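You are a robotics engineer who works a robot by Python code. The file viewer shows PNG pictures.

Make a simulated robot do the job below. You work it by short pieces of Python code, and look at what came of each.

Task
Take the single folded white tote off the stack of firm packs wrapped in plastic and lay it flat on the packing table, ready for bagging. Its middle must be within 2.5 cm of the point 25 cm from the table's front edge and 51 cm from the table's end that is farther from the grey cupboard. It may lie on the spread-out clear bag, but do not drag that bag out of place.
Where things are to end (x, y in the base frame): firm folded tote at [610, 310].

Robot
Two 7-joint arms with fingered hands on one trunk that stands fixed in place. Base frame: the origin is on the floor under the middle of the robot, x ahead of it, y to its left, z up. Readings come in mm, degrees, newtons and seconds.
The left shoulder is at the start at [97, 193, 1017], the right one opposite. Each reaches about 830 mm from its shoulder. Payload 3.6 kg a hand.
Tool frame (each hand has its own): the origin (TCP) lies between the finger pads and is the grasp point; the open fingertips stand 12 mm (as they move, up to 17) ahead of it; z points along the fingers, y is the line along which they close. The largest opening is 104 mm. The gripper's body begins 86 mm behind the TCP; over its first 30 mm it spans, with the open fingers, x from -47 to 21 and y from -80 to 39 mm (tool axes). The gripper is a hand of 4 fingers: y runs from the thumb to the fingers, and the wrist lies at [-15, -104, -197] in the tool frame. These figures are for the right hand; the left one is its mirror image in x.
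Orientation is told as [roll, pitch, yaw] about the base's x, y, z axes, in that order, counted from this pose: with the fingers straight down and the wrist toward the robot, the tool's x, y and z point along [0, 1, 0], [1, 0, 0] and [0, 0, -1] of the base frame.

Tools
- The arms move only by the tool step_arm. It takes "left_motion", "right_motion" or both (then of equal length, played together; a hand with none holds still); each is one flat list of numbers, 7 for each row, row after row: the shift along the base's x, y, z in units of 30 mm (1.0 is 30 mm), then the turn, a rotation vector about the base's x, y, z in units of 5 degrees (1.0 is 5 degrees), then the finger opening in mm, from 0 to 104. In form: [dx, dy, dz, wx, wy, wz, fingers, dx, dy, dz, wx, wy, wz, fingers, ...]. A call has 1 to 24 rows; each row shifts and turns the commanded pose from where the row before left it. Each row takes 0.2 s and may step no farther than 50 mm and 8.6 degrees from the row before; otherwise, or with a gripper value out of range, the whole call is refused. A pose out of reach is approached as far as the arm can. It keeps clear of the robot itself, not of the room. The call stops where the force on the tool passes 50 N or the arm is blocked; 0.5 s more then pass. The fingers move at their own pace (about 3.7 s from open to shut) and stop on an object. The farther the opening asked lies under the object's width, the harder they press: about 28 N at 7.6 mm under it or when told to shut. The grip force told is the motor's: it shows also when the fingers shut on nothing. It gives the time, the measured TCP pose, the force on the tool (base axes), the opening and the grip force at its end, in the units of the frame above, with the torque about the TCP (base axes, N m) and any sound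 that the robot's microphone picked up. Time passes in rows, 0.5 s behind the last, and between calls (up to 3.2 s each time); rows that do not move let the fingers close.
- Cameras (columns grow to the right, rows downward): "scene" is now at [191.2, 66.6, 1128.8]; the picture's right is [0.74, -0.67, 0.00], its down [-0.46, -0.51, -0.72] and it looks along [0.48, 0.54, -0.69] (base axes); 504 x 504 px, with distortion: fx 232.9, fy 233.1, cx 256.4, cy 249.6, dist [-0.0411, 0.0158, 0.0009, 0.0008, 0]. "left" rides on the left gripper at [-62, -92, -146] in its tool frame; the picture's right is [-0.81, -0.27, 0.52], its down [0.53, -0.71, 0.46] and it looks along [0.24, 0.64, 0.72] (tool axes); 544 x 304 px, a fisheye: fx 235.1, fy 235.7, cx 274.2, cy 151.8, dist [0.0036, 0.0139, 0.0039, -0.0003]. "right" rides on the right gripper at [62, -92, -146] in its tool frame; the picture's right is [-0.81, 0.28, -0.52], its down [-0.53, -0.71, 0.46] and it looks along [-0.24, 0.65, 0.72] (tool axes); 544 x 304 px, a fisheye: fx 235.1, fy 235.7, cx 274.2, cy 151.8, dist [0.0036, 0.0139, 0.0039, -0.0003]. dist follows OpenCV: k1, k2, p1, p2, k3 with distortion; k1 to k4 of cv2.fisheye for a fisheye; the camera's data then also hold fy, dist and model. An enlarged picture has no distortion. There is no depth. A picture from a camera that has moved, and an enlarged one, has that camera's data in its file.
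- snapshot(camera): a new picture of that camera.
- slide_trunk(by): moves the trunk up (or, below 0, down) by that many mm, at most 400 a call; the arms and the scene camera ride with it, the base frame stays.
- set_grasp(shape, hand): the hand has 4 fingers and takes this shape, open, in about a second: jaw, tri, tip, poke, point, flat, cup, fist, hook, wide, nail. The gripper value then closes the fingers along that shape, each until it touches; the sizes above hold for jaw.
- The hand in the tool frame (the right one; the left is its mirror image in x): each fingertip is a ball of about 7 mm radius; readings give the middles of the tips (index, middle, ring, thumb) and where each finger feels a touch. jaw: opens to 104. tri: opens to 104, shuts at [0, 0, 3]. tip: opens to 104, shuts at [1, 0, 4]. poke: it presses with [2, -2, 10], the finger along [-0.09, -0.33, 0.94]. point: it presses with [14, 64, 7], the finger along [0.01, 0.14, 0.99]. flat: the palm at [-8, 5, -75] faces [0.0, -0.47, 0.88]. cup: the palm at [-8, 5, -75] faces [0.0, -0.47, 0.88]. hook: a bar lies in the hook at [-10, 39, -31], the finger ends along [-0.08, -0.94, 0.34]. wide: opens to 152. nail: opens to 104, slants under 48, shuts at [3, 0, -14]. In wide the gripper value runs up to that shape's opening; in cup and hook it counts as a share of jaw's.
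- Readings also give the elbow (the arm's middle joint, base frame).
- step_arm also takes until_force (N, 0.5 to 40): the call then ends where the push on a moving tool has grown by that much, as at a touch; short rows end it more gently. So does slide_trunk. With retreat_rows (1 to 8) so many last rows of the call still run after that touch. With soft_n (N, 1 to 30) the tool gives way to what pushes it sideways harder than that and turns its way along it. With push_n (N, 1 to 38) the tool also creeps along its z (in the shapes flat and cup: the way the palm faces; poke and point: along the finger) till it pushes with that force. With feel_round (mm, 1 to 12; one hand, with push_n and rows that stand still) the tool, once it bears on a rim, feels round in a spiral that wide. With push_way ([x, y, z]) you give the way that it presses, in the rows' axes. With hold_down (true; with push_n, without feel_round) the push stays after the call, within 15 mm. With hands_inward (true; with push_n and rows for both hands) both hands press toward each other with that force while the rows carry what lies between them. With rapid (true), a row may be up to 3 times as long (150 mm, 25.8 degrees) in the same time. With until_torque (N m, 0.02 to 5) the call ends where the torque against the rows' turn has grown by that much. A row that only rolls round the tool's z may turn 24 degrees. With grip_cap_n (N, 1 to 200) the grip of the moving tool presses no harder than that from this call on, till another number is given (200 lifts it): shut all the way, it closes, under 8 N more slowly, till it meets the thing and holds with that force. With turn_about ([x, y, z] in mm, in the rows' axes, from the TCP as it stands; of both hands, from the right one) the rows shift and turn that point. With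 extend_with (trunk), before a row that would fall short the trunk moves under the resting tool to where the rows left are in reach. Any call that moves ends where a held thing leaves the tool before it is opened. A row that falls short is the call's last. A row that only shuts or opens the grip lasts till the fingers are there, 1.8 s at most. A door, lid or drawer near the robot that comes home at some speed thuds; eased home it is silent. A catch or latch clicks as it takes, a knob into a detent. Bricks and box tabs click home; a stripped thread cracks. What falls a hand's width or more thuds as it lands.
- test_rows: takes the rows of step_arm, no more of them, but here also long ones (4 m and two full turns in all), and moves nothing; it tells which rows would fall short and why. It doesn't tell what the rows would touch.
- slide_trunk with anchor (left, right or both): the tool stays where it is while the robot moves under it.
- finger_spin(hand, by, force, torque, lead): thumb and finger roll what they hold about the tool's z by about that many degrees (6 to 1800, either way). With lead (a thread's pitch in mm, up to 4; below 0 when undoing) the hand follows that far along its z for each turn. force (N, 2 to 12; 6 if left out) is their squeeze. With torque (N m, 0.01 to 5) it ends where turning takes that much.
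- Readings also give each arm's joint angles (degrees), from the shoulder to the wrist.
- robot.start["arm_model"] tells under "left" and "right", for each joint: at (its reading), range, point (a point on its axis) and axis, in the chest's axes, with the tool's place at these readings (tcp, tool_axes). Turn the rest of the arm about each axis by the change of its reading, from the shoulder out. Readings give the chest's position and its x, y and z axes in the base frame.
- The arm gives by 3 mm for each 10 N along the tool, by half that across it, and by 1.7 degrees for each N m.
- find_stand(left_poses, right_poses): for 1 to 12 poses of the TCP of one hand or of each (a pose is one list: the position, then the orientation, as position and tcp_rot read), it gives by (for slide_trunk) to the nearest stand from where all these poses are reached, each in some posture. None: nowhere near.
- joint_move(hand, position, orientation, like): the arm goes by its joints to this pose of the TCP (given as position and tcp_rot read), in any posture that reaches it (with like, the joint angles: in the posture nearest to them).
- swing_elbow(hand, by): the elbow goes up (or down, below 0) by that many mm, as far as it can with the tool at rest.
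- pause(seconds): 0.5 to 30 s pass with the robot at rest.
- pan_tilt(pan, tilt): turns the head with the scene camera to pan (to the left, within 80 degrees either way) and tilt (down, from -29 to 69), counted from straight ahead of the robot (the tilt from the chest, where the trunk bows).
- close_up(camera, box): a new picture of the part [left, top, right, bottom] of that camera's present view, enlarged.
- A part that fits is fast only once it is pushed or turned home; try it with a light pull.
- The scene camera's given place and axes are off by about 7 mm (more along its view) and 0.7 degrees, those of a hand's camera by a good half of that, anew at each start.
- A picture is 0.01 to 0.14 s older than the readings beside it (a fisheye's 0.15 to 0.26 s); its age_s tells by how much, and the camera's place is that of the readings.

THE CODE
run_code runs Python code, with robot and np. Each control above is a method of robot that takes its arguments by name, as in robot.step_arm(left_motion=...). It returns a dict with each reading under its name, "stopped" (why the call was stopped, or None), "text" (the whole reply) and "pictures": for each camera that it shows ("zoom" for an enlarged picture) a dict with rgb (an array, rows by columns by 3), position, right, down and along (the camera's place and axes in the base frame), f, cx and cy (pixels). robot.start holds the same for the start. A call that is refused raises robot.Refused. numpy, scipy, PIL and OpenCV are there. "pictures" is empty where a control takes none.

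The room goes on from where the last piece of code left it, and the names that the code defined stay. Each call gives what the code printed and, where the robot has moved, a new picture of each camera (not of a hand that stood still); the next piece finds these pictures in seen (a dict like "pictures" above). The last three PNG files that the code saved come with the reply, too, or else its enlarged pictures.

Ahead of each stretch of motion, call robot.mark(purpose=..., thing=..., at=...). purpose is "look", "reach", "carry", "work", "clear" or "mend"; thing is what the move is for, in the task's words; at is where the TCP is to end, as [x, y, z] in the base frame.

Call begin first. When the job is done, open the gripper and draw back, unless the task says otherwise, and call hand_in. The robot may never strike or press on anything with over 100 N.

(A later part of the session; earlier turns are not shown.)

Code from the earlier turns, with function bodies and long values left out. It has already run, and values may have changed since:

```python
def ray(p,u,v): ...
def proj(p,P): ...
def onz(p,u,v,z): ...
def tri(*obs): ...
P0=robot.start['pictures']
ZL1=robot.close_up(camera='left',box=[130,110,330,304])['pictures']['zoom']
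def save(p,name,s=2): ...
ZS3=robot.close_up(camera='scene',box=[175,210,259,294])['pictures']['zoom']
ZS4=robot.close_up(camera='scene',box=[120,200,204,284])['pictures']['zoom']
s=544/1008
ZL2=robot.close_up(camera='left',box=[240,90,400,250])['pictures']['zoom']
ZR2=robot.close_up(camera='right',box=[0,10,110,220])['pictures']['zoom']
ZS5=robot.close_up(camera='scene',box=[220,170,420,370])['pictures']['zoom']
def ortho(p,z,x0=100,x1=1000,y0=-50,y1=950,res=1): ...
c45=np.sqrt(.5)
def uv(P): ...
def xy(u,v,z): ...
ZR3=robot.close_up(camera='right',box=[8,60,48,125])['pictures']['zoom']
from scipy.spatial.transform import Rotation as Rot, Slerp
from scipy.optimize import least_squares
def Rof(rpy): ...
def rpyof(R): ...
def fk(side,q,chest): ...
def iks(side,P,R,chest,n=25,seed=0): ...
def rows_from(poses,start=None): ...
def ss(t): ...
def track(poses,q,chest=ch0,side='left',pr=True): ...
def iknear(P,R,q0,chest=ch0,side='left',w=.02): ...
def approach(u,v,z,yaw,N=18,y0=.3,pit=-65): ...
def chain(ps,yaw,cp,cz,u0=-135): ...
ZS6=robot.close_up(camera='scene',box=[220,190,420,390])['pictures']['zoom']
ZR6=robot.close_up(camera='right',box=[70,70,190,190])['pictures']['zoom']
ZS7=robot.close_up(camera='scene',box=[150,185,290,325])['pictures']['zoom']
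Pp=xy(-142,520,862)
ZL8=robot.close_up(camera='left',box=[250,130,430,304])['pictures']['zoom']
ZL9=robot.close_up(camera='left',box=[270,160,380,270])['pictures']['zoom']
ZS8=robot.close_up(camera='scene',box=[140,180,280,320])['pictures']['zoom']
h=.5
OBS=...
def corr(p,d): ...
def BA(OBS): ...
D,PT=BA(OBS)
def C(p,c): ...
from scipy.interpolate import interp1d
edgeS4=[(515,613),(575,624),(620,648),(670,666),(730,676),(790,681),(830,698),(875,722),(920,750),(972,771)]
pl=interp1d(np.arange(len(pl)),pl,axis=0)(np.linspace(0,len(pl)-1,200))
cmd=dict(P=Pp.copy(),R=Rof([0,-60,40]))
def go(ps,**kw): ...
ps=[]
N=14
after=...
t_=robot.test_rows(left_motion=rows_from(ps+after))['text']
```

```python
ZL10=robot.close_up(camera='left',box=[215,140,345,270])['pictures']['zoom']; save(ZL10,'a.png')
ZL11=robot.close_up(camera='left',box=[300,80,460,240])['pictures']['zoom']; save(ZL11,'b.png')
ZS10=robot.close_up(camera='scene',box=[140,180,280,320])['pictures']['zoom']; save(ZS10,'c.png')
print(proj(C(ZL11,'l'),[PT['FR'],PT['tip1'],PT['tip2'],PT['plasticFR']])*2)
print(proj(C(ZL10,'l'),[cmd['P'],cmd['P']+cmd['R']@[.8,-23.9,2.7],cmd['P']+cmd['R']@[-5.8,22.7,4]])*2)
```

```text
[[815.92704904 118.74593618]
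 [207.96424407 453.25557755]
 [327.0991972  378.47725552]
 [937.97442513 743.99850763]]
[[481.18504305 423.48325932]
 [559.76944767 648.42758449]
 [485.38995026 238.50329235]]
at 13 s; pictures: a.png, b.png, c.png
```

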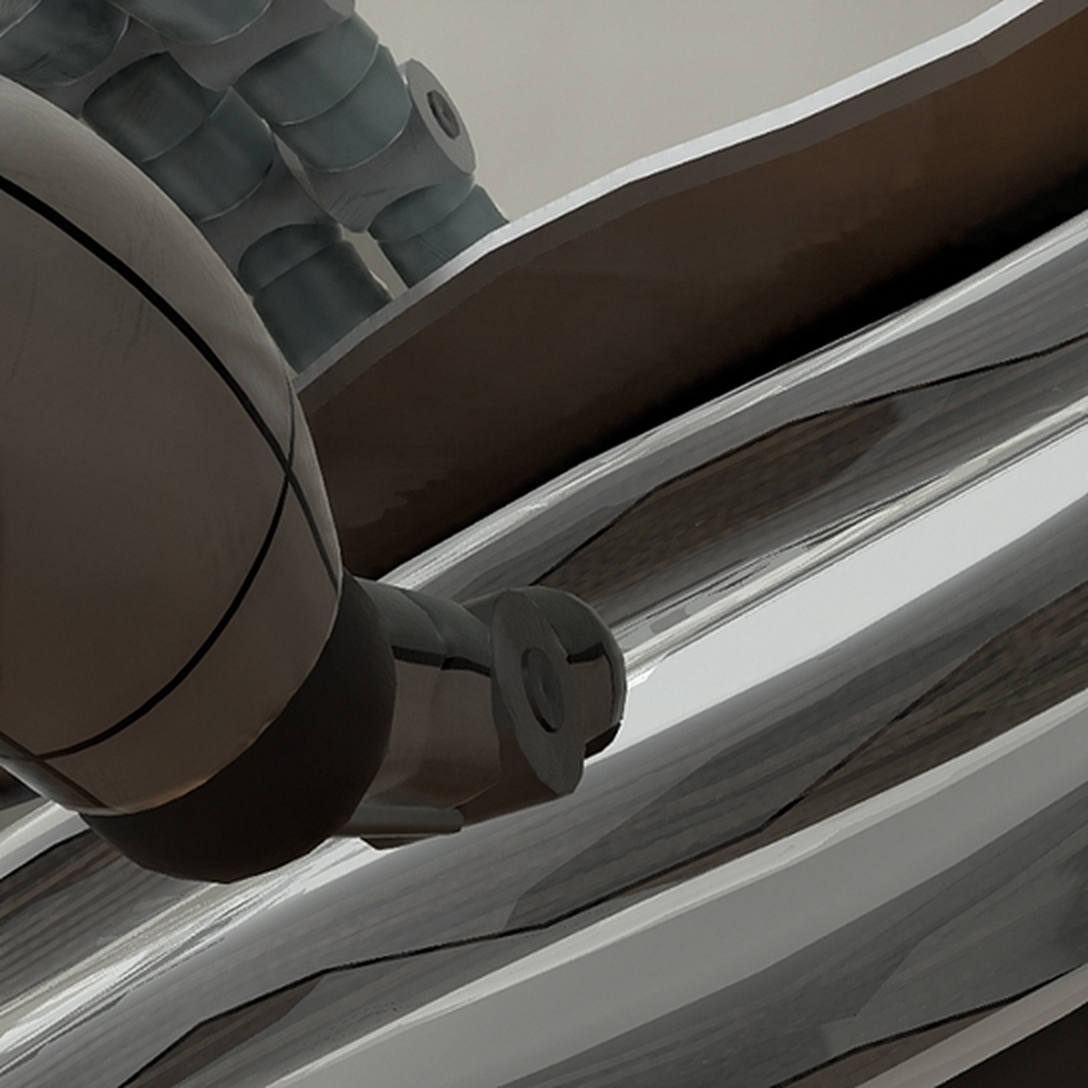

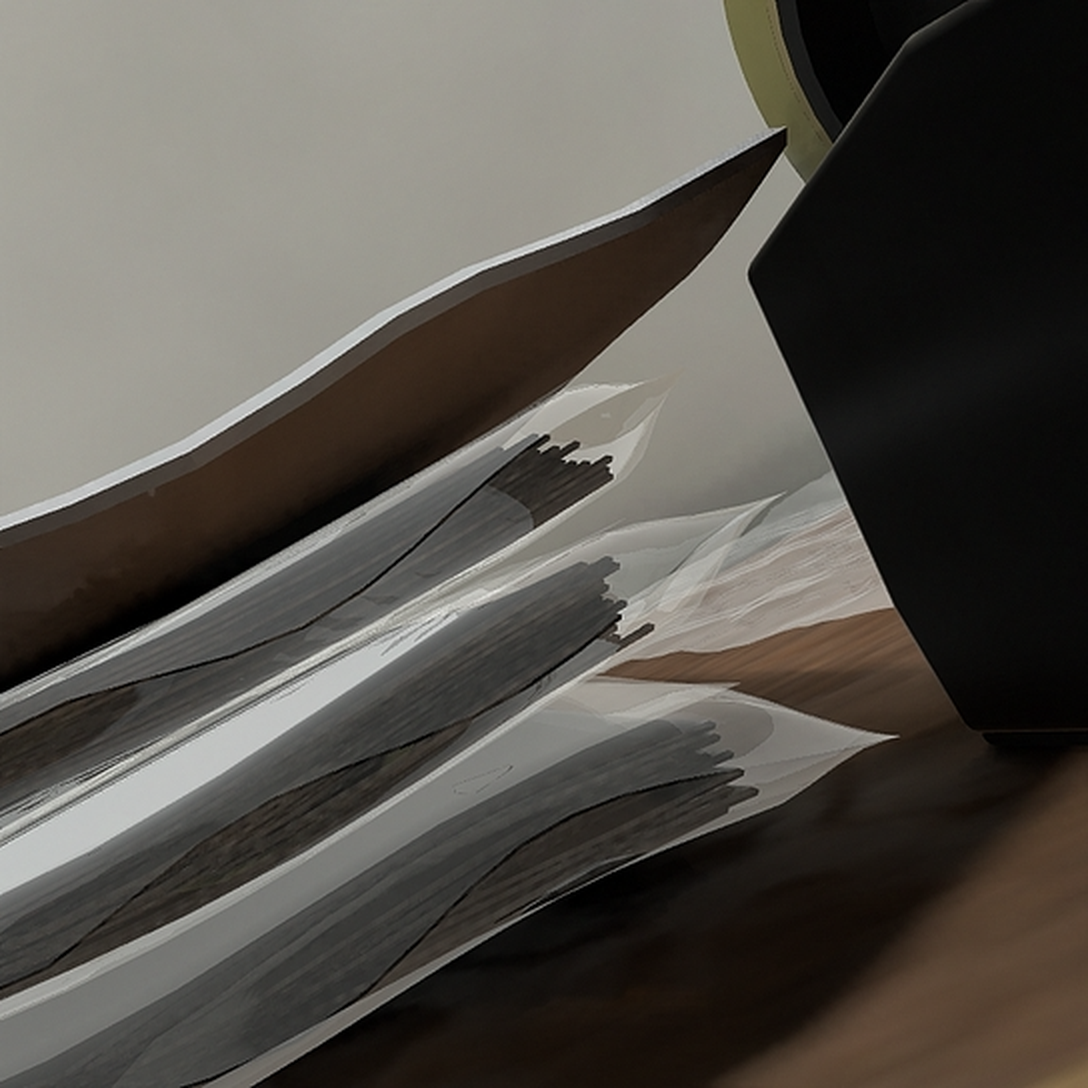

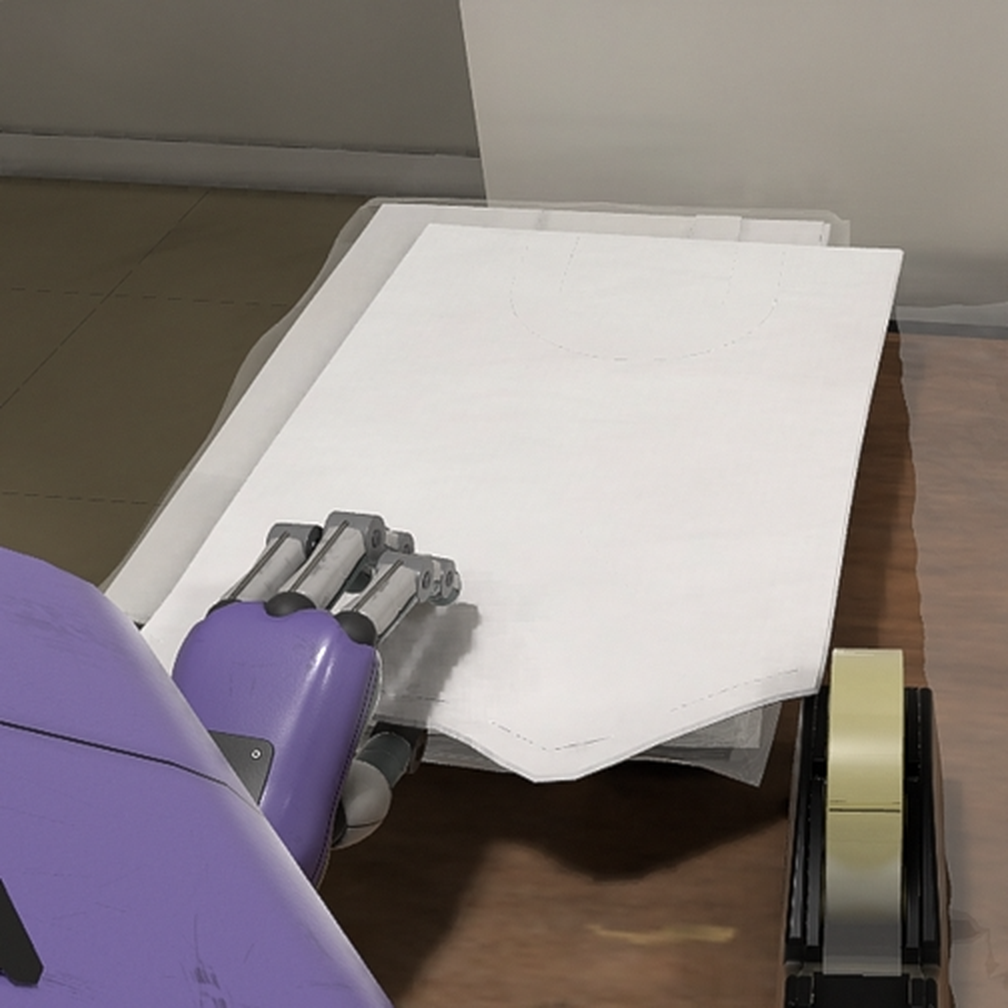

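```python
robot.mark(purpose="reach",thing="folded white tote",at=[float(x) for x in cmd['P'].round()])
r=go([(cmd['P'],cmd['R'],0)]*4)
ZL12=robot.close_up(camera='left',box=[215,140,345,270])['pictures']['zoom']; save(ZL12,'a.png')
ZS12=robot.close_up(camera='scene',box=[140,180,280,320])['pictures']['zoom']; save(ZS12,'c.png')
```

```text
time: 15.3
left_position: [332.5, 522.0, 833.2]
left_tcp_rot: [1.5, -67.5, 38.6]
left_wrist_force: [-0.5, 0.6, 1.8]
left_mean force: [0.07, 0.22, 1.11]
left_torque: [0.67, -0.56, -0.04]
left_finger_gap: 1.8
left_gripper_force: 27.9
left_shape: jaw
left_fingertips: [[-6.8, 6.2, 5.2], [10.4, 6.9, 3.3], [28.2, 5.2, 1.5], [-0.9, -8.9, 1.9]]
left_touch: [[-7.0, 2.1, 6.2], [12.7, 2.8, 7.6], [29.0, 1.4, 3.1], [-0.3, -15.3, -27.4]]
left_joint angles: [-13.8, 17.4, 29.3, 117.9, 78.0, 33.4, -47.0]
left_elbow: [-114.8, 300.0, 880.4]
left joints allow a turn about the tool's z of: [100.0, -60.0]
trunk travel left (down, up): [-335.0, 201.0]
chest position: [64.0, -0.0, 1113.6]
stopped None uv [-134.   604.2  833.2]
at 15 s; pictures: scene, left, a.png, c.png
```

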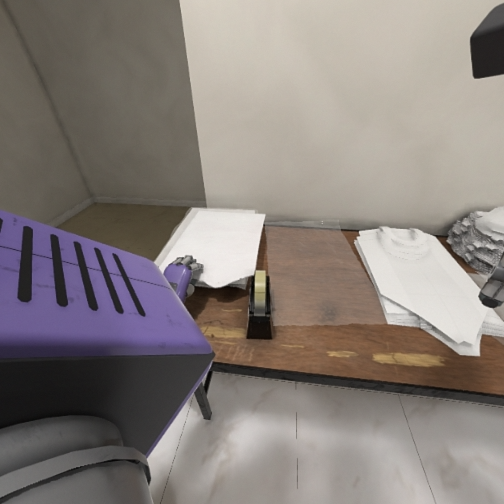

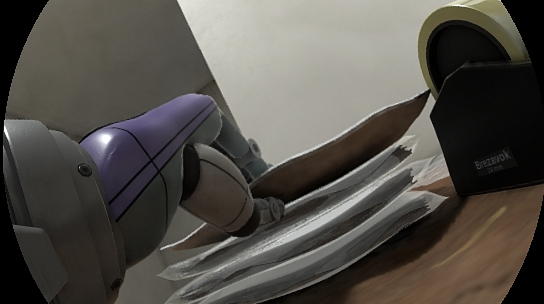

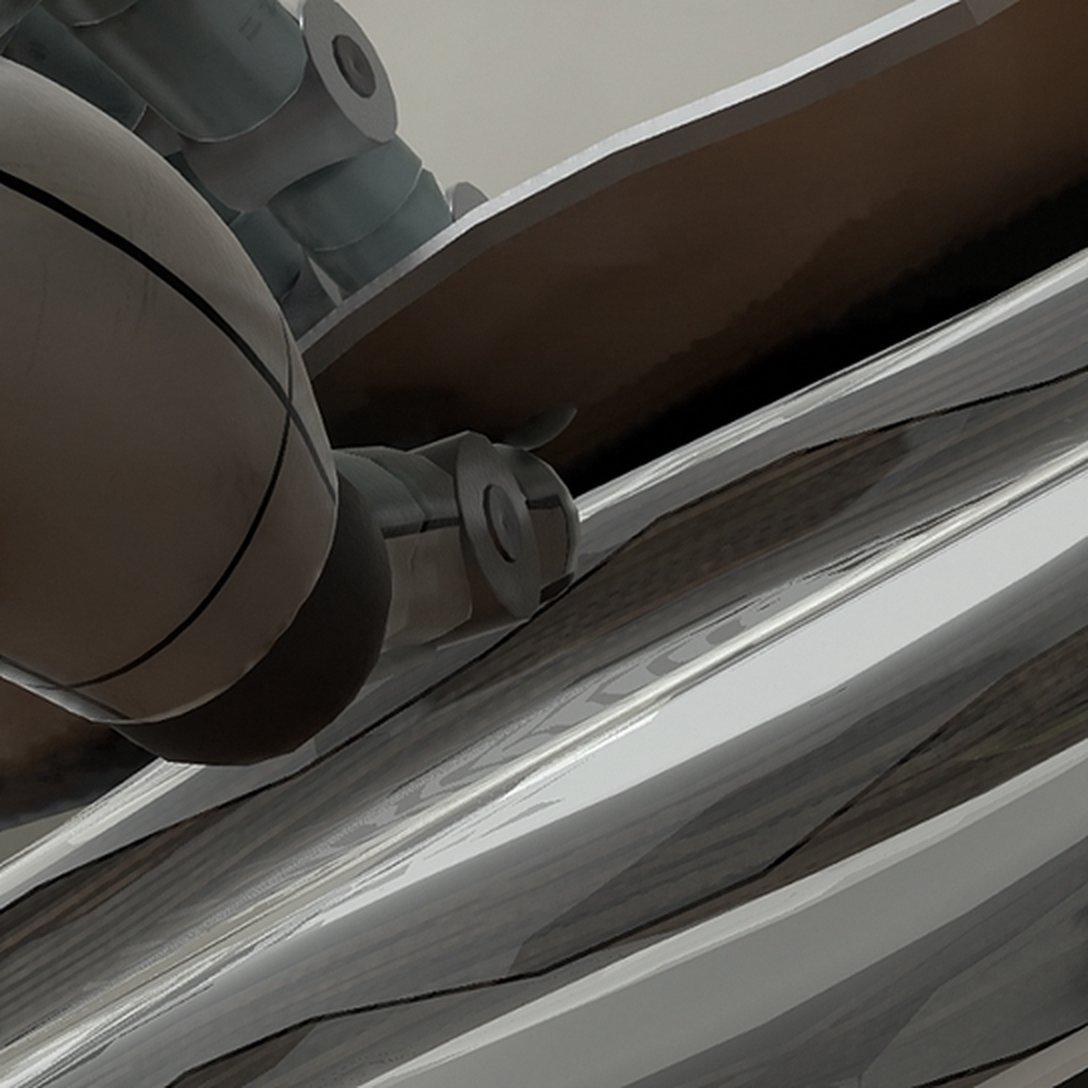

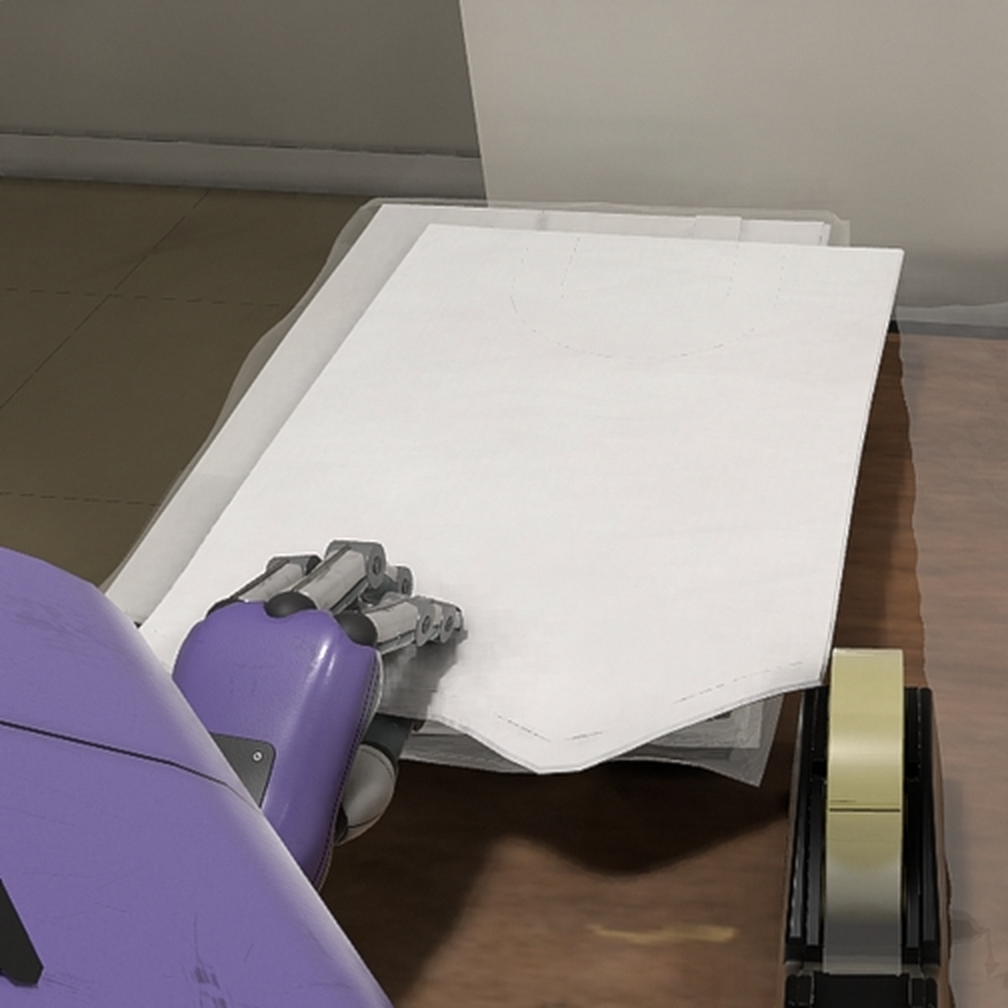

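```python
ps=[];N=12
for i in range(1,N+1):
    t=i/N;a=ss(t)
    ps.append((xy(-136-14*ss(t*2.5),606-14*a*a,830+105*a),Rof([0,-66-26*a,40]),0))
robot.mark(purpose="carry",thing="folded white tote",at=[float(x) for x in xy(192,498,770).round()])
r=go(ps)
ZS13=robot.close_up(camera='scene',box=[110,140,290,320])['pictures']['zoom']; save(ZS13,'c.png')
ZL13=robot.close_up(camera='left',box=[230,90,450,304])['pictures']['zoom']; save(ZL13,'a.png')
```

```text
time: 18.1
left_position: [312.0, 524.2, 933.9]
left_tcp_rot: [-175.0, -88.2, -145.1]
left_wrist_force: [0.1, 0.1, -0.3]
left_torque: [0.02, 0.02, -0.02]
left_finger_gap: 0.4
left_gripper_force: 28.1
left_shape: jaw
left_fingertips: [[-5.8, 6.7, 4.7], [11.3, 4.8, 3.4], [28.0, 2.1, -1.3], [-1.4, -5.7, 1.4]]
left_touch: [[-7.1, 3.2, 4.1], [10.4, -0.6, 2.1], [26.6, -2.7, -2.1], [-0.9, -1.7, 2.0]]
left_joint angles: [-15.4, 21.7, 31.0, 117.5, 61.3, 53.5, -31.1]
left_elbow: [-111.7, 323.4, 892.7]
left joints allow a turn about the tool's z of: [150.0, -110.0]
trunk travel left (down, up): [-335.0, 201.0]
chest position: [64.1, -1.0, 1114.4]
stopped None uv [-150.   591.3  933.9]
at 18 s; pictures: scene, left, c.png, a.png
```

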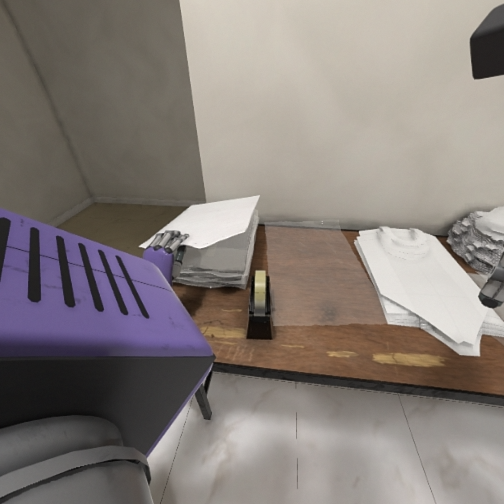

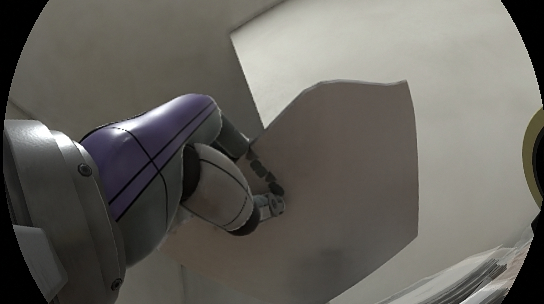

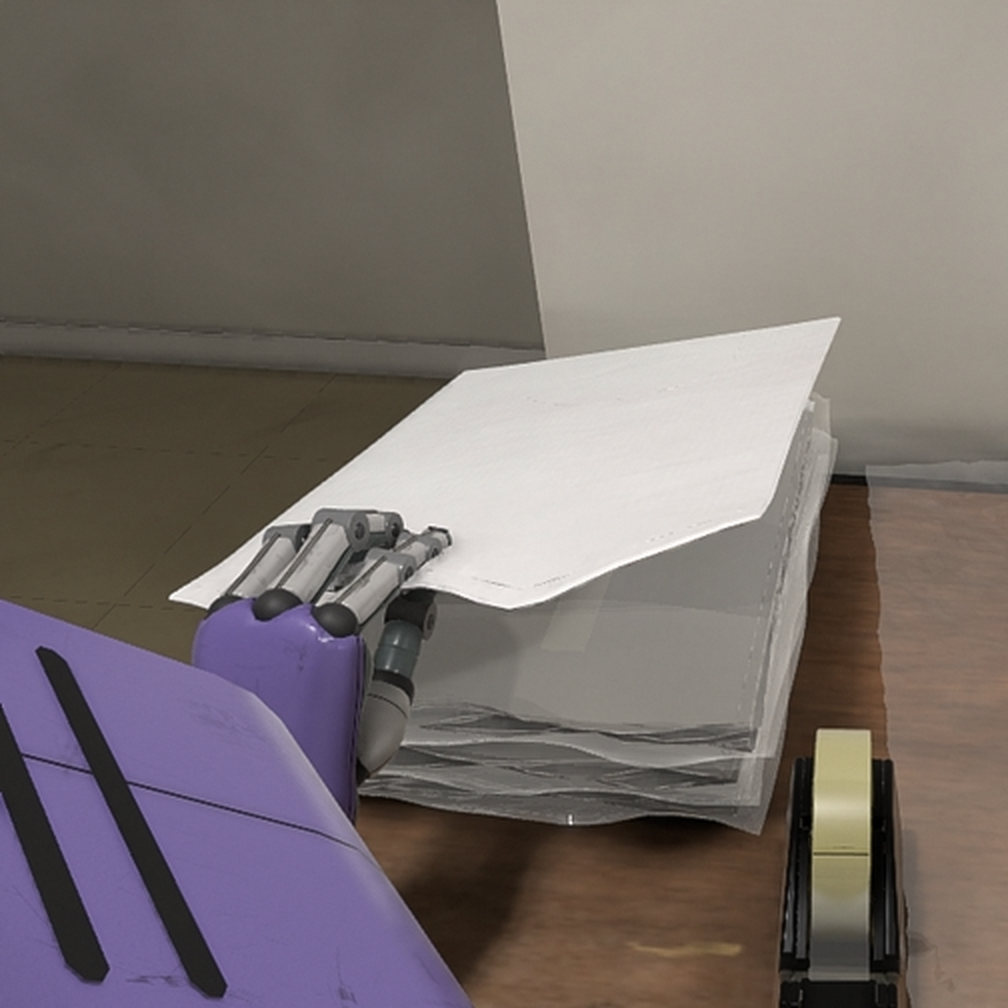

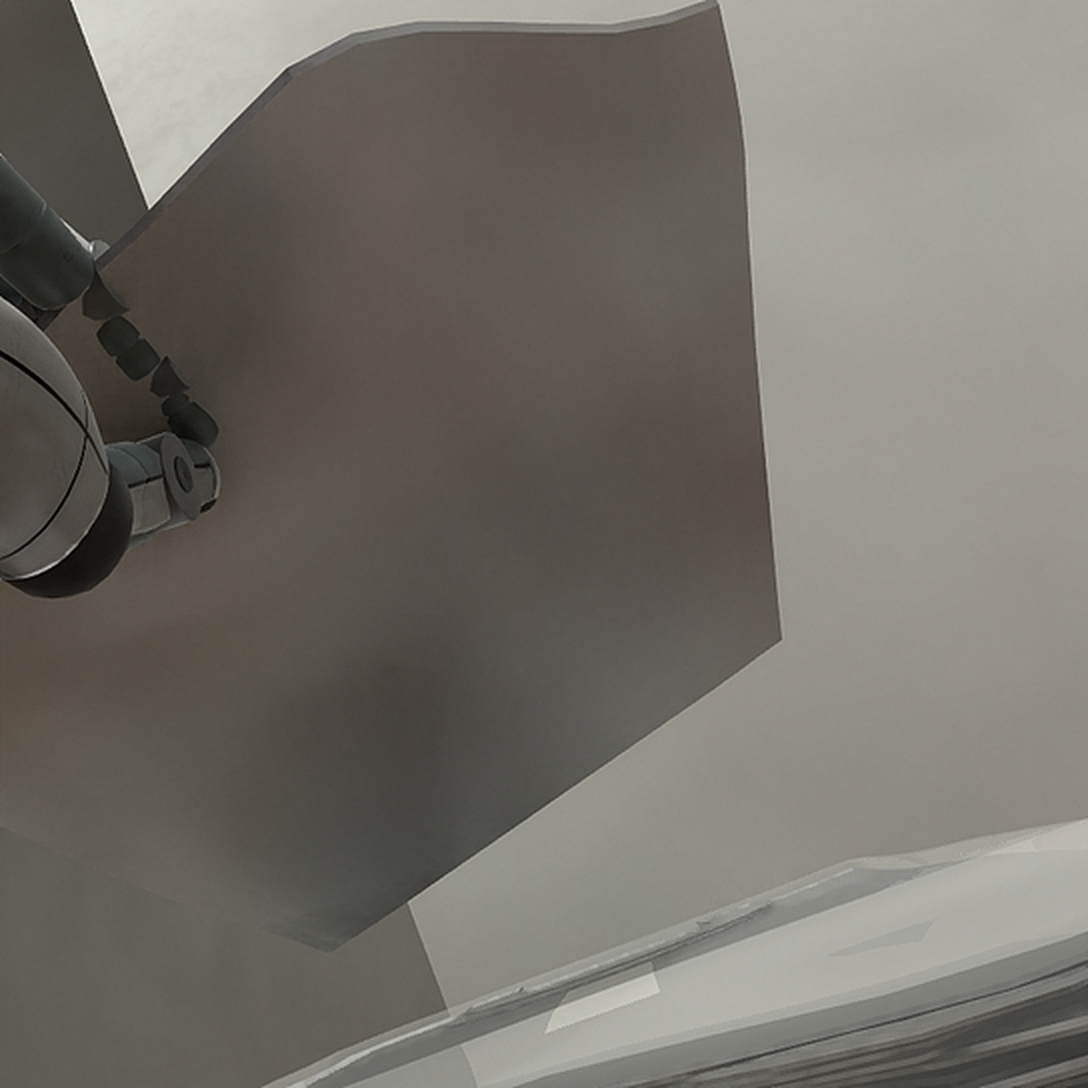

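```python
OBS['FR'].append(('l',ZL11,786,129,h));OBS['tip1'].append(('l',ZL11,187,453,h));OBS['tip2'].append(('l',ZL11,297,385,h));OBS['plasticFR'].append(('l',ZL11,897,738,h))
OBS['xFR']=[('s',ZS13,761,515,h),('l',ZL13,718,1,h)];OBS['xBR']=[('s',ZS13,840,317,h),('l',ZL13,782,638,h)];OBS['xBL']=[('s',ZS13,464,371,h),('l',ZL13,330,953,h)];OBS['xtip']=[('s',ZS13,509,608,h),('l',ZL13,288,70,h)]
D,PT=BA(OBS)
for n,X in PT.items(): print(n,uv(X))
UV=np.array([[c45,-c45,0],[c45,c45,0],[0,0,1]])
cen=np.mean([PT[n] for n in ('FL','FR','BL','BR')],0)
MOD={n:UV@(PT[n]-cen) for n in ('FL','FR','BL','BR','tip1','tip2')}
print('corner centre',uv(cen))
def fitpose(obs,x0):
    def f(x):
        R=Rot.from_euler('xyz',x[3:],degrees=True).as_matrix()
        return np.concatenate([(proj(C(p,c),UV.T@(R@MOD[n]+x[:3]))[0]-[u/2-.25,v/2-.25])/p['f']*500 for n,c,p,u,v in obs])
    s_=least_squares(f,x0);print('pose',s_.x.round(1),'res',s_.fun.round(1))
    R=Rot.from_euler('xyz',s_.x[3:],degrees=True).as_matrix()
    for n in MOD: print(n,(R@MOD[n]+s_.x[:3]).round(1))
    return UV.T@s_.x[:3],UV.T@R
Tp,TR=fitpose([('FL','s',ZS13,169,599),('BL','s',ZS13,464,371),('BR','s',ZS13,840,317),('FR','s',ZS13,761,515),('tip1','s',ZS13,509,608),('FR','l',ZL13,718,1),('tip1','l',ZL13,288,70),('tip2','l',ZL13,352,36),('BR','l',ZL13,782,638),('BL','l',ZL13,330,953)],[-130,750,890,-10,-8,0])
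Hp,HR=np.array(r['left_position']),Rof(r['left_tcp_rot'])
relP,relR=HR.T@(Tp-Hp),HR.T@TR
print('TCP in tote',TR.T@(Hp-Tp)); print(relR.round(3))
```

```text
cost 40.02618998540634 190
{'s': array([  7.56,   0.02, -17.76,   0.  ,  -0.08,  -0.33]), 'l': array([ 4.64,  0.08,  0.26,  0.21, -0.66, -0.15]), 'r': array([ 0.4 , -2.63,  1.45,  0.79, -0.36,  0.21])}
FR [ 13.2 599.6 833. ]
tip1 [-77.5 548.1 826.5]
tip2 [-64.2 550.9 827.3]
BR [ 10.9 950.  831.3]
BL [-250.7  944.2  832.3]
FL [-247.5  588.3  830.1]
plasticFR [-14.7 622.7 758.2]
stackFL [-281.4  628.   818.7]
dFL [ 13.9 472.4 749.7]
dFR [ 74.1 477.1 752.3]
scrL [ 95.6 468.4 747. ]
scrR [148.5 470.4 747.2]
scr2 [-12.1 556.5 747.6]
tL [ 27.  526.6 849.7]
tR [ 49.9 530.4 848.5]
cL [ 31.  481.1 826.1]
cR [ 54.6 483.7 826. ]
pileF [364.1 560.6 746.6]
pileF2 [368.1 590.4 753.7]
pileF3 [364.6 645.2 767.9]
pileB [363.2 947.2 763.2]
pileB2 [354.5 935.1 747.5]
xFR [ -2.2 591.2 972.4]
xBR [ -9.6 934.3 913.3]
xBL [-265.9  926.4  863.2]
xtip [-90.2 535.7 957.8]
corner centre [-118.5  770.5  831.7]
pose [-133.3  753.8  917.7   -9.7  -11.2    2.4] res [ 0.2  1.9 -0.5  1.2  1.1 -0.1 -0.4  0.2  0.5  0.8 -2.4  0.2  0.5 -0.2  1.1  0.3  2.4  0.4 -1.9 -1.5]
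FL [-257.7  568.5  921.2]
FR [ -2.9 590.8 972.6]
BL [-264.5  919.7  864.1]
BR [ -8.  936.1 912.8]
tip1 [-90.  535.3 957.3]
tip2 [-77.2 538.8 960.2]
TCP in tote [ -19.99515908 -162.81673874   -6.9243657 ]
[[-0.973  0.097  0.209]
 [ 0.187 -0.195  0.963]
 [ 0.134  0.976  0.172]]
at 18 s; pictures: none, as the robot has not moved
```

```python
ZT=750
def Ru(deg): return Rot.from_rotvec(UV[0]*np.radians(deg)).as_matrix()
far=(MOD['BL']+MOD['BR'])/2
def tote_pose(slope,lift,u=214,v=665.5,yaw=2.2):
    Rf=UV.T@Rot.from_euler('z',yaw,degrees=True).as_matrix()
    E=xy(u,v,ZT+4)+Rf@far+[0,0,lift]
    R=Rf@Rot.from_euler('x',-slope,degrees=True).as_matrix()
    return E-R@far,R
def hand_for(Tp,TR):
    R=TR@relR.T;return Tp-R@relP,R
Ph,Rh=hand_for(*tote_pose(15,22));print(uv(Ph),rpyof(Rh),(UV@Rh).round(2))
sl=Slerp([0,1],Rot.from_matrix([cmd['R'],Rh]))
ps=[];N=22
for i in range(1,N+1):
    t=i/N;a=ss(i/19);b=ss((i-12)/10)
    P=cmd['P']+(Ph-cmd['P'])*np.array([a,a,b]);R=sl(ss(i/18)).as_matrix();ps.append((P,R,0))
    T=P+R@relP;RT=R@relR
    g=np.array([UV@(T+RT@[x,y,-3]) for x in np.linspace(-130,130,40) for y in np.linspace(-215,177,40)])
    m=(g[:,0]>5)&(g[:,0]<60)&(g[:,1]>470)&(g[:,1]<630);m2=(g[:,0]<0)&(g[:,1]>615)
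    print(i,uv(P),'over disp',g[m,2].min().round() if m.any() else None,'over stack',g[m2,2].min().round() if m2.any() else None,'thumb',uv(P+R@[0,-62,-75]).round(),'cam',uv(P+R@[-62,-92,-146]).round(),'wr',uv(P+R@[15,-104,-197]).round())
print(robot.test_rows(left_motion=rows_from(ps))['text'])
after=[(Ph+[0,0,-22],Rh,0),(Ph+xy(0,8,-48),Ru(-24)@Rh,0),(Ph+xy(0,15,-52),Ru(-42)@Rh,104),(Ph+xy(0,-50,-52),Ru(-47)@Rh,104),(Ph+xy(0,-100,30),Ru(-47)@Rh,104)]
print(robot.test_rows(left_motion=rows_from(ps[1::2]+after))['text'])
```

```text
[199.9 511.8 857.2] [ 63.79656946 -78.65517492 -24.78355299] [[-0.98  0.18  0.1 ]
 [ 0.11  0.07  0.99]
 [ 0.18  0.98 -0.09]]
1 [-147.2  591.4  935. ] over disp None over stack 863.0 thumb [-154.  519.  870.] cam [-98. 444. 838.] wr [-179.  400.  824.]
2 [-139.2  589.5  935. ] over disp 962.0 over stack 863.0 thumb [-146.  517.  871.] cam [-91. 442. 838.] wr [-172.  398.  825.]
3 [-126.6  586.6  935. ] over disp 958.0 over stack 862.0 thumb [-134.  514.  871.] cam [-79. 438. 838.] wr [-160.  395.  826.]
4 [-110.   582.8  935. ] over disp 953.0 over stack 861.0 thumb [-118.  510.  872.] cam [-63. 434. 839.] wr [-145.  390.  828.]
5 [-90.1 578.3 935. ] over disp 948.0 over stack 861.0 thumb [-99. 504. 872.] cam [-45. 429. 839.] wr [-126.  385.  829.]
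6 [-67.4 573.1 935. ] over disp 941.0 over stack 860.0 thumb [-77. 499. 873.] cam [-23. 423. 840.] wr [-105.  379.  831.]
7 [-42.5 567.4 935. ] over disp 934.0 over stack 859.0 thumb [-53. 493. 874.] cam [  0. 416. 840.] wr [-82. 373. 833.]
8 [-16.1 561.3 935. ] over disp 930.0 over stack 858.0 thumb [-28. 486. 874.] cam [ 25. 409. 841.] wr [-57. 366. 836.]
9 [ 11.1 555.  935. ] over disp 924.0 over stack 857.0 thumb [ -2. 479. 875.] cam [ 50. 402. 842.] wr [-32. 359. 838.]
10 [ 38.7 548.7 935. ] over disp 919.0 over stack 856.0 thumb [ 25. 472. 876.] cam [ 76. 395. 842.] wr [ -6. 352. 840.]
11 [ 66.  542.5 935. ] over disp 915.0 over stack 855.0 thumb [ 51. 466. 877.] cam [102. 388. 843.] wr [ 20. 344. 843.]
12 [ 92.4 536.4 935. ] over disp 912.0 over stack 854.0 thumb [ 77. 459. 878.] cam [127. 381. 844.] wr [ 44. 338. 845.]
13 [117.3 530.7 932.8] over disp 909.0 over stack 851.0 thumb [101. 453. 876.] cam [150. 375. 842.] wr [ 68. 332. 845.]
14 [140.  525.5 926.9] over disp 901.0 over stack None thumb [123. 448. 871.] cam [172. 369. 837.] wr [ 90. 326. 841.]
15 [159.9 520.9 918.2] over disp 893.0 over stack None thumb [142. 443. 863.] cam [191. 364. 829.] wr [108. 321. 834.]
16 [176.5 517.1 907.6] over disp None over stack None thumb [158. 439. 853.] cam [207. 360. 819.] wr [124. 317. 824.]
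17 [189.1 514.2 896.1] over disp None over stack None thumb [170. 436. 842.] cam [219. 356. 808.] wr [136. 314. 814.]
18 [197.1 512.4 884.6] over disp None over stack None thumb [178. 434. 830.] cam [227. 354. 796.] wr [144. 312. 802.]
19 [199.9 511.8 874. ] over disp None over stack None thumb [181. 433. 820.] cam [230. 354. 786.] wr [147. 311. 792.]
20 [199.9 511.8 865.3] over disp None over stack None thumb [181. 433. 811.] cam [230. 354. 777.] wr [147. 311. 783.]
21 [199.9 511.8 859.3] over disp None over stack None thumb [181. 433. 805.] cam [230. 354. 771.] wr [147. 311. 777.]
22 [199.9 511.8 857.2] over disp None over stack None thumb [181. 433. 803.] cam [230. 354. 769.] wr [147. 311. 775.]
every row is in reach
left fingertips at the last pose, as now bent (base frame): [[511.0, 218.0, 863.0], [499.0, 230.0, 864.0], [485.0, 241.0, 864.0], [503.0, 221.0, 851.0]]
every row is in reach
left fingertips at the last pose, as now bent (base frame): [[442.0, 149.0, 887.0], [430.0, 162.0, 888.0], [417.0, 173.0, 890.0], [429.0, 146.0, 883.0]]
at 18 s; pictures: scene
```

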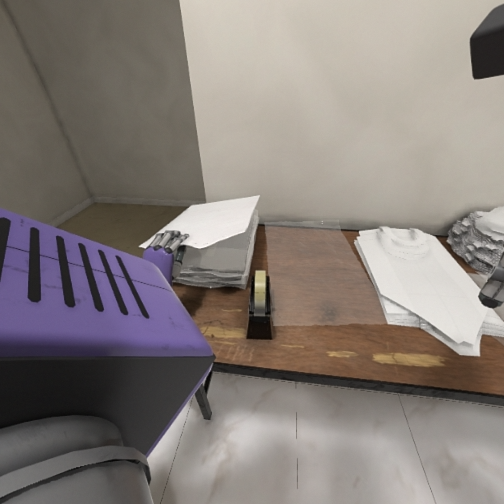

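```python
robot.mark(purpose="carry",thing="folded white tote",at=[float(x) for x in xy(200,507,805).round()])
r=go(ps)
ZS14=robot.close_up(camera='scene',box=[225,195,425,395])['pictures']['zoom']; save(ZS14,'a.png')
ZR14=robot.close_up(camera='right',box=[55,65,205,215])['pictures']['zoom']; save(ZR14,'b.png')
ZL14=robot.close_up(camera='left',box=[230,80,450,304])['pictures']['zoom']; save(ZL14,'c.png')
```

```text
time: 23.0
left_position: [501.8, 219.8, 856.2]
left_tcp_rot: [64.6, -78.5, -25.8]
left_wrist_force: [0.1, 0.4, -0.9]
left_torque: [0.01, 0.02, 0.0]
left_finger_gap: 0.3
left_gripper_force: 27.5
left_shape: jaw
left_fingertips: [[-6.4, 6.1, 5.5], [11.3, 4.8, 3.4], [26.2, 2.3, -1.1], [-1.4, -5.7, 1.4]]
left_touch: [[-6.7, 3.4, 4.1], [9.8, -0.2, 2.3], [24.8, -2.7, -0.8], [-0.2, -1.8, 1.7]]
left_joint angles: [24.7, 12.6, -26.0, 104.3, 63.2, 63.6, -86.8]
left_elbow: [66.2, 247.9, 796.9]
left joints allow a turn about the tool's z of: [60.0, -150.0]
trunk travel left (down, up): [-335.0, 201.0]
chest position: [64.3, -1.0, 1114.1]
stopped None uv [199.4 510.2 856.2]
at 23 s; pictures: scene, left, a.png, b.png, c.png
```

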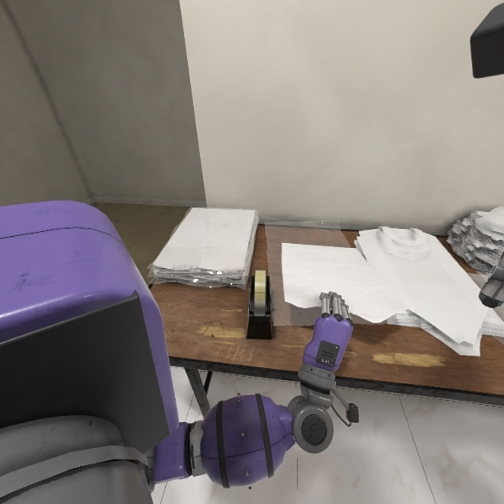

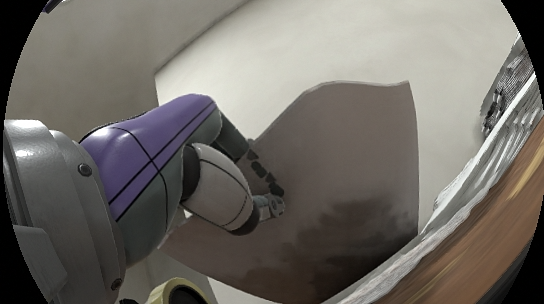

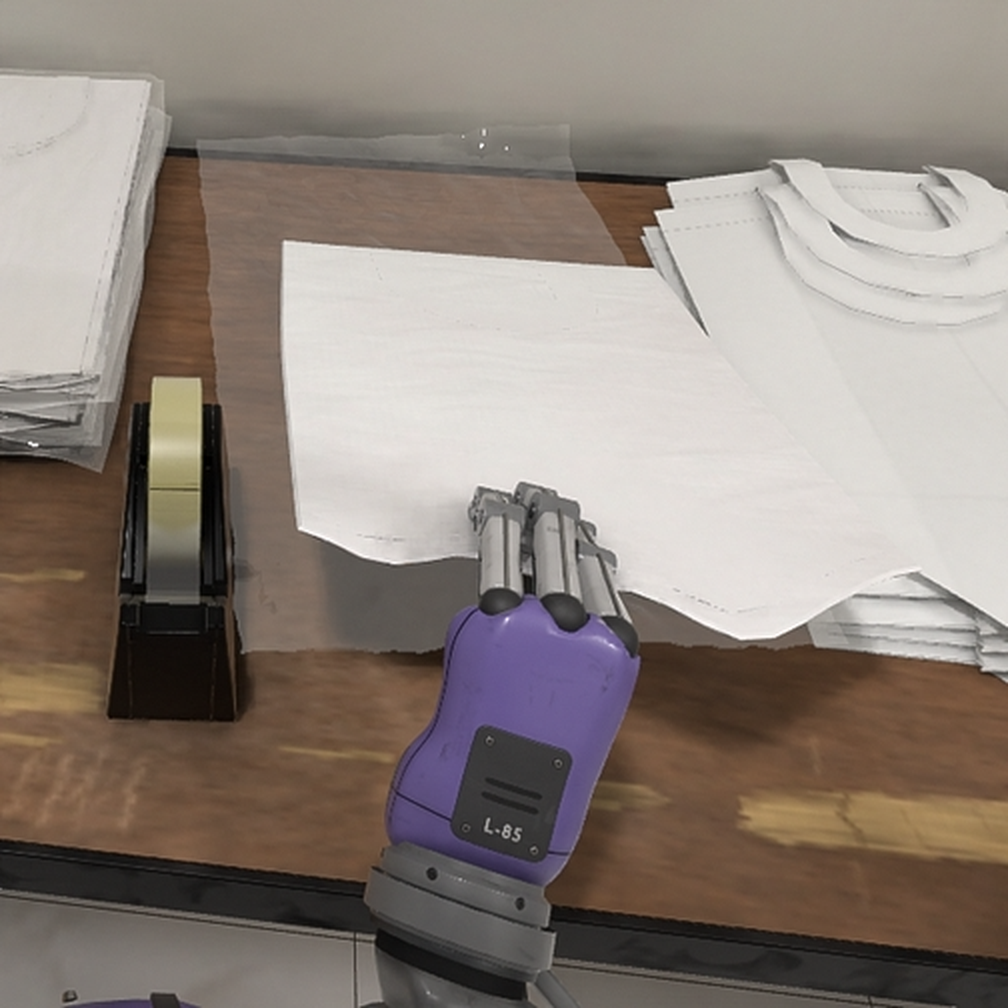

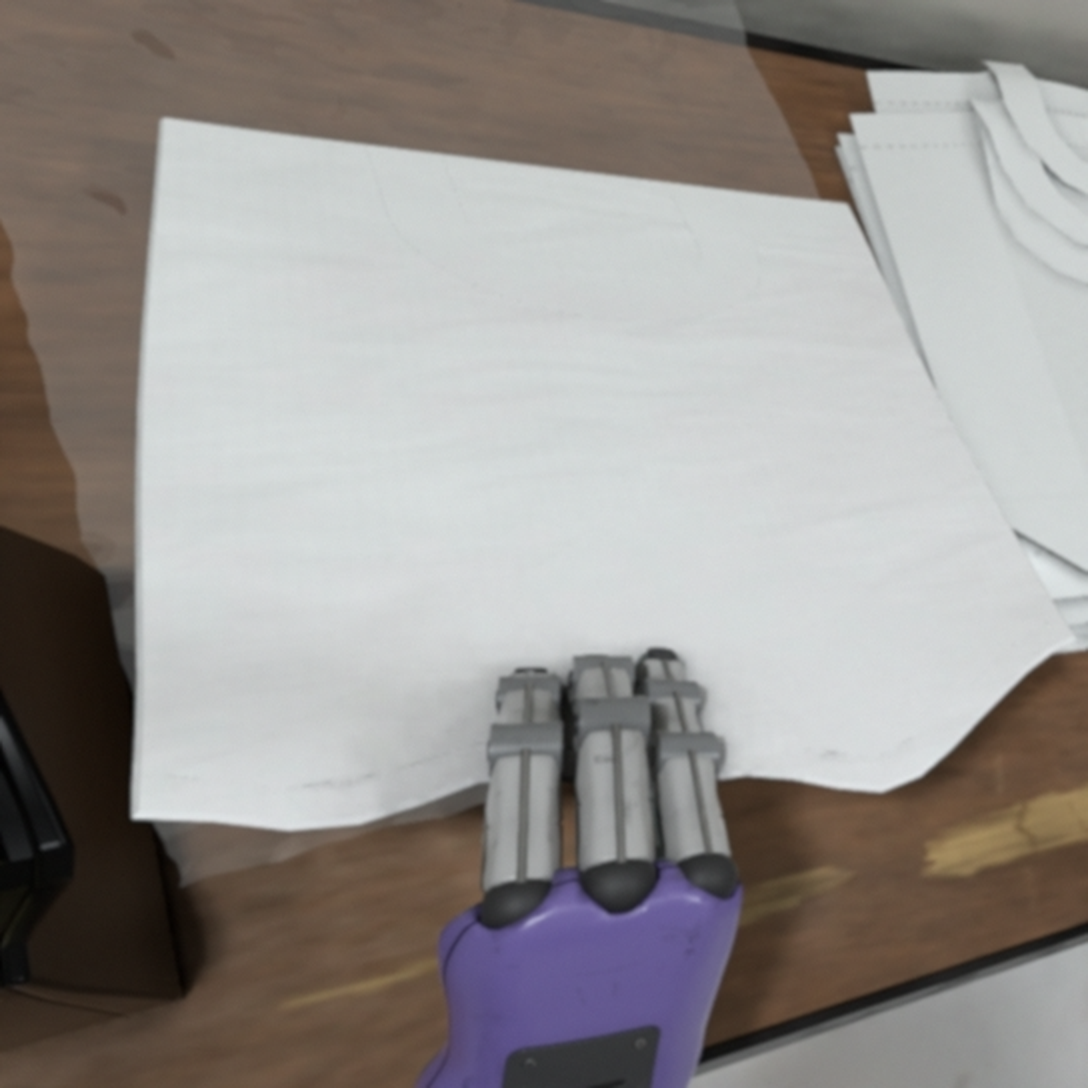

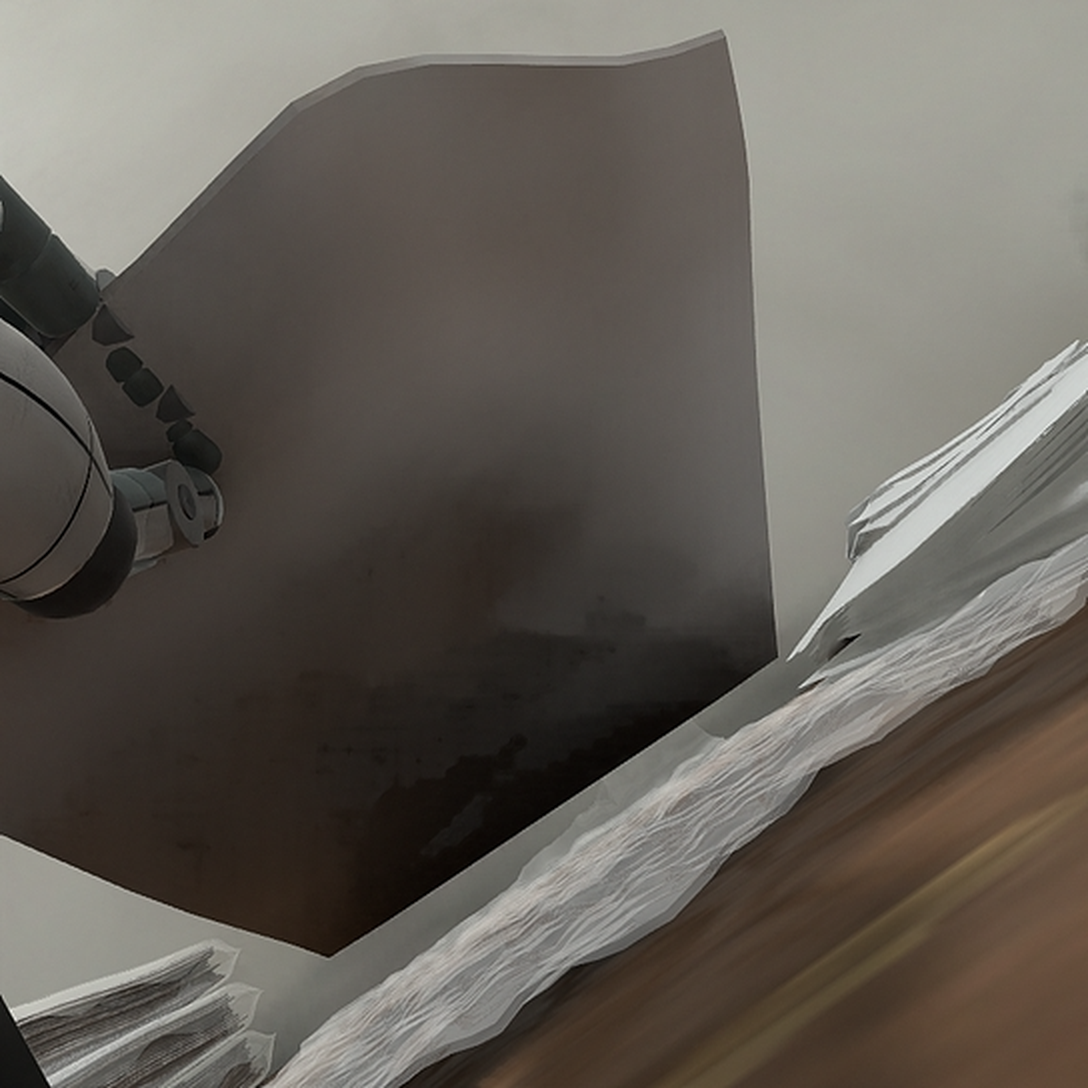

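```python
o14=[('BL','s',ZS14,283,241),('BR','s',ZS14,655,268),('FL','s',ZS14,299,530),('FR','s',ZS14,921,571),('tip1','s',ZS14,742,638),('tip2','s',ZS14,772,638),
('BL','r',ZR14,161,118),('BR','r',ZR14,847,203),('FL','r',ZR14,132,818),('FR','r',ZR14,1075,640),('tip1','r',ZR14,884,792),('tip2','r',ZR14,921,777),
('FR','l',ZL14,723,32),('tip1','l',ZL14,292,107),('tip2','l',ZL14,358,70),('BR','l',ZL14,777,657),('BL','l',ZL14,329,958)]
for n,c,p,u,v in o14: OBS.setdefault('y'+n,[]).append((c,p,u,v,h))
OBS['dFR']+=[('r',ZR14,185,997,h),('s',ZS14,237,721,h)]
D,PT=BA(OBS)
for n,X in PT.items(): print(n,uv(X))
cen=np.mean([PT[n] for n in ('FL','FR','BL','BR')],0)
MOD={n:UV@(PT[n]-cen) for n in ('FL','FR','BL','BR','tip1','tip2')};far=(MOD['BL']+MOD['BR'])/2
Tp,TR=fitpose(o14,[214,670,820,-15,0,2])
for z in (747,750,755):
    print(z,'edge',[uv(onz(C(ZS14,'s'),u/2,v/2,z)) for u,v in [(0,839),(365,882),(560,906),(1007,957)]],[uv(onz(C(ZR14,'r'),u/2,v/2,z)) for u,v in [(706,1047),(1087,930)]])
Hp,HR=np.array(r['left_position']),Rof(r['left_tcp_rot'])
print('TCP in tote',TR.T@(Hp-Tp))
```

```text
cost 50.76417821077688 228
{'s': array([  7.06,  -1.  , -15.71,  -0.29,  -0.07,  -0.16]), 'l': array([ 4.41,  0.  ,  0.38,  0.17, -0.34, -0.07]), 'r': array([-1.3 , -2.26,  3.16,  0.34, -0.53,  0.17])}
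FR [ 13.  598.  832.1]
tip1 [-77.2 546.9 826.1]
tip2 [-64.1 549.7 826.9]
BR [ 11.8 944.1 829.3]
BL [-247.6  940.2  830.7]
FL [-247.3  588.2  828.9]
plasticFR [-14.8 620.4 757.9]
stackFL [-281.3  628.1  817.1]
dFL [ 13.4 470.3 750.7]
dFR [ 73.5 476.7 750.6]
scrL [ 94.5 465.9 748.4]
scrR [147.  467.7 748.7]
scr2 [-12.3 554.2 748. ]
tL [ 26.8 524.8 849.8]
tR [ 49.5 528.4 848.6]
cL [ 30.6 479.3 826.6]
cR [ 54.1 481.8 826.6]
pileF [359.4 554.7 749.5]
pileF2 [363.  583.5 757.1]
pileF3 [359.7 637.5 770.9]
pileB [358.3 933.1 765.6]
pileB2 [349.9 921.4 750. ]
xFR [ -2.1 590.4 970.9]
xBR [ -8.8 930.5 910.8]
xBL [-263.   921.9  862. ]
xtip [-89.7 535.4 956.8]
yBL [ 78.6 842.7 776.7]
yBR [338.8 849.5 771. ]
yFL [ 93.4 493.6 868.2]
yFR [352.5 510.8 859. ]
ytip1 [263.3 459.  869.1]
ytip2 [276.7 461.3 868.6]
pose [215.9 672.  819.  -14.4   1.5   1.6] res [-0.5  0.3  0.1  1.1 -2.1  0.4  0.3 -1.   0.5  1.1  1.7 -0.3  1.1  4.   0.6  2.4 -0.7  1.3 -0.2 -1.  -0.8  0.3 -0.8 -0.3 -2.5  2.9  1.8 -1.8  0.9  1.2  1.6 -0.9 -2.7 -4.6]
FL [ 92.4 494.2 865.7]
FR [352.2 512.  859.5]
BL [ 80.1 835.4 780. ]
BR [339.1 846.2 770.7]
tip1 [263.7 458.5 868.7]
tip2 [276.8 461.7 868.4]
747 edge [array([-23.7, 409.1, 747. ]), array([133.2, 410.3, 747. ]), array([213.3, 410.5, 747. ]), array([388.3, 412.5, 747. ])] [array([205.8, 409.8, 747. ]), array([360.1, 406.8, 747. ])]
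750 edge [array([-23.1, 407.6, 750. ]), array([132.9, 408.8, 750. ]), array([212.5, 409. , 750. ]), array([386.4, 411. , 750. ])] [array([205.7, 409.4, 750. ]), array([359.1, 406.4, 750. ])]
755 edge [array([-22.1, 405.1, 755. ]), array([132.3, 406.3, 755. ]), array([211.1, 406.4, 755. ]), array([383.2, 408.4, 755. ])] [array([205.5, 408.7, 755. ]), array([357.4, 405.7, 755. ])]
TCP in tote [ -22.14265883 -165.22465115   -4.54756363]
at 23 s; pictures: none, as the robot has not moved
```

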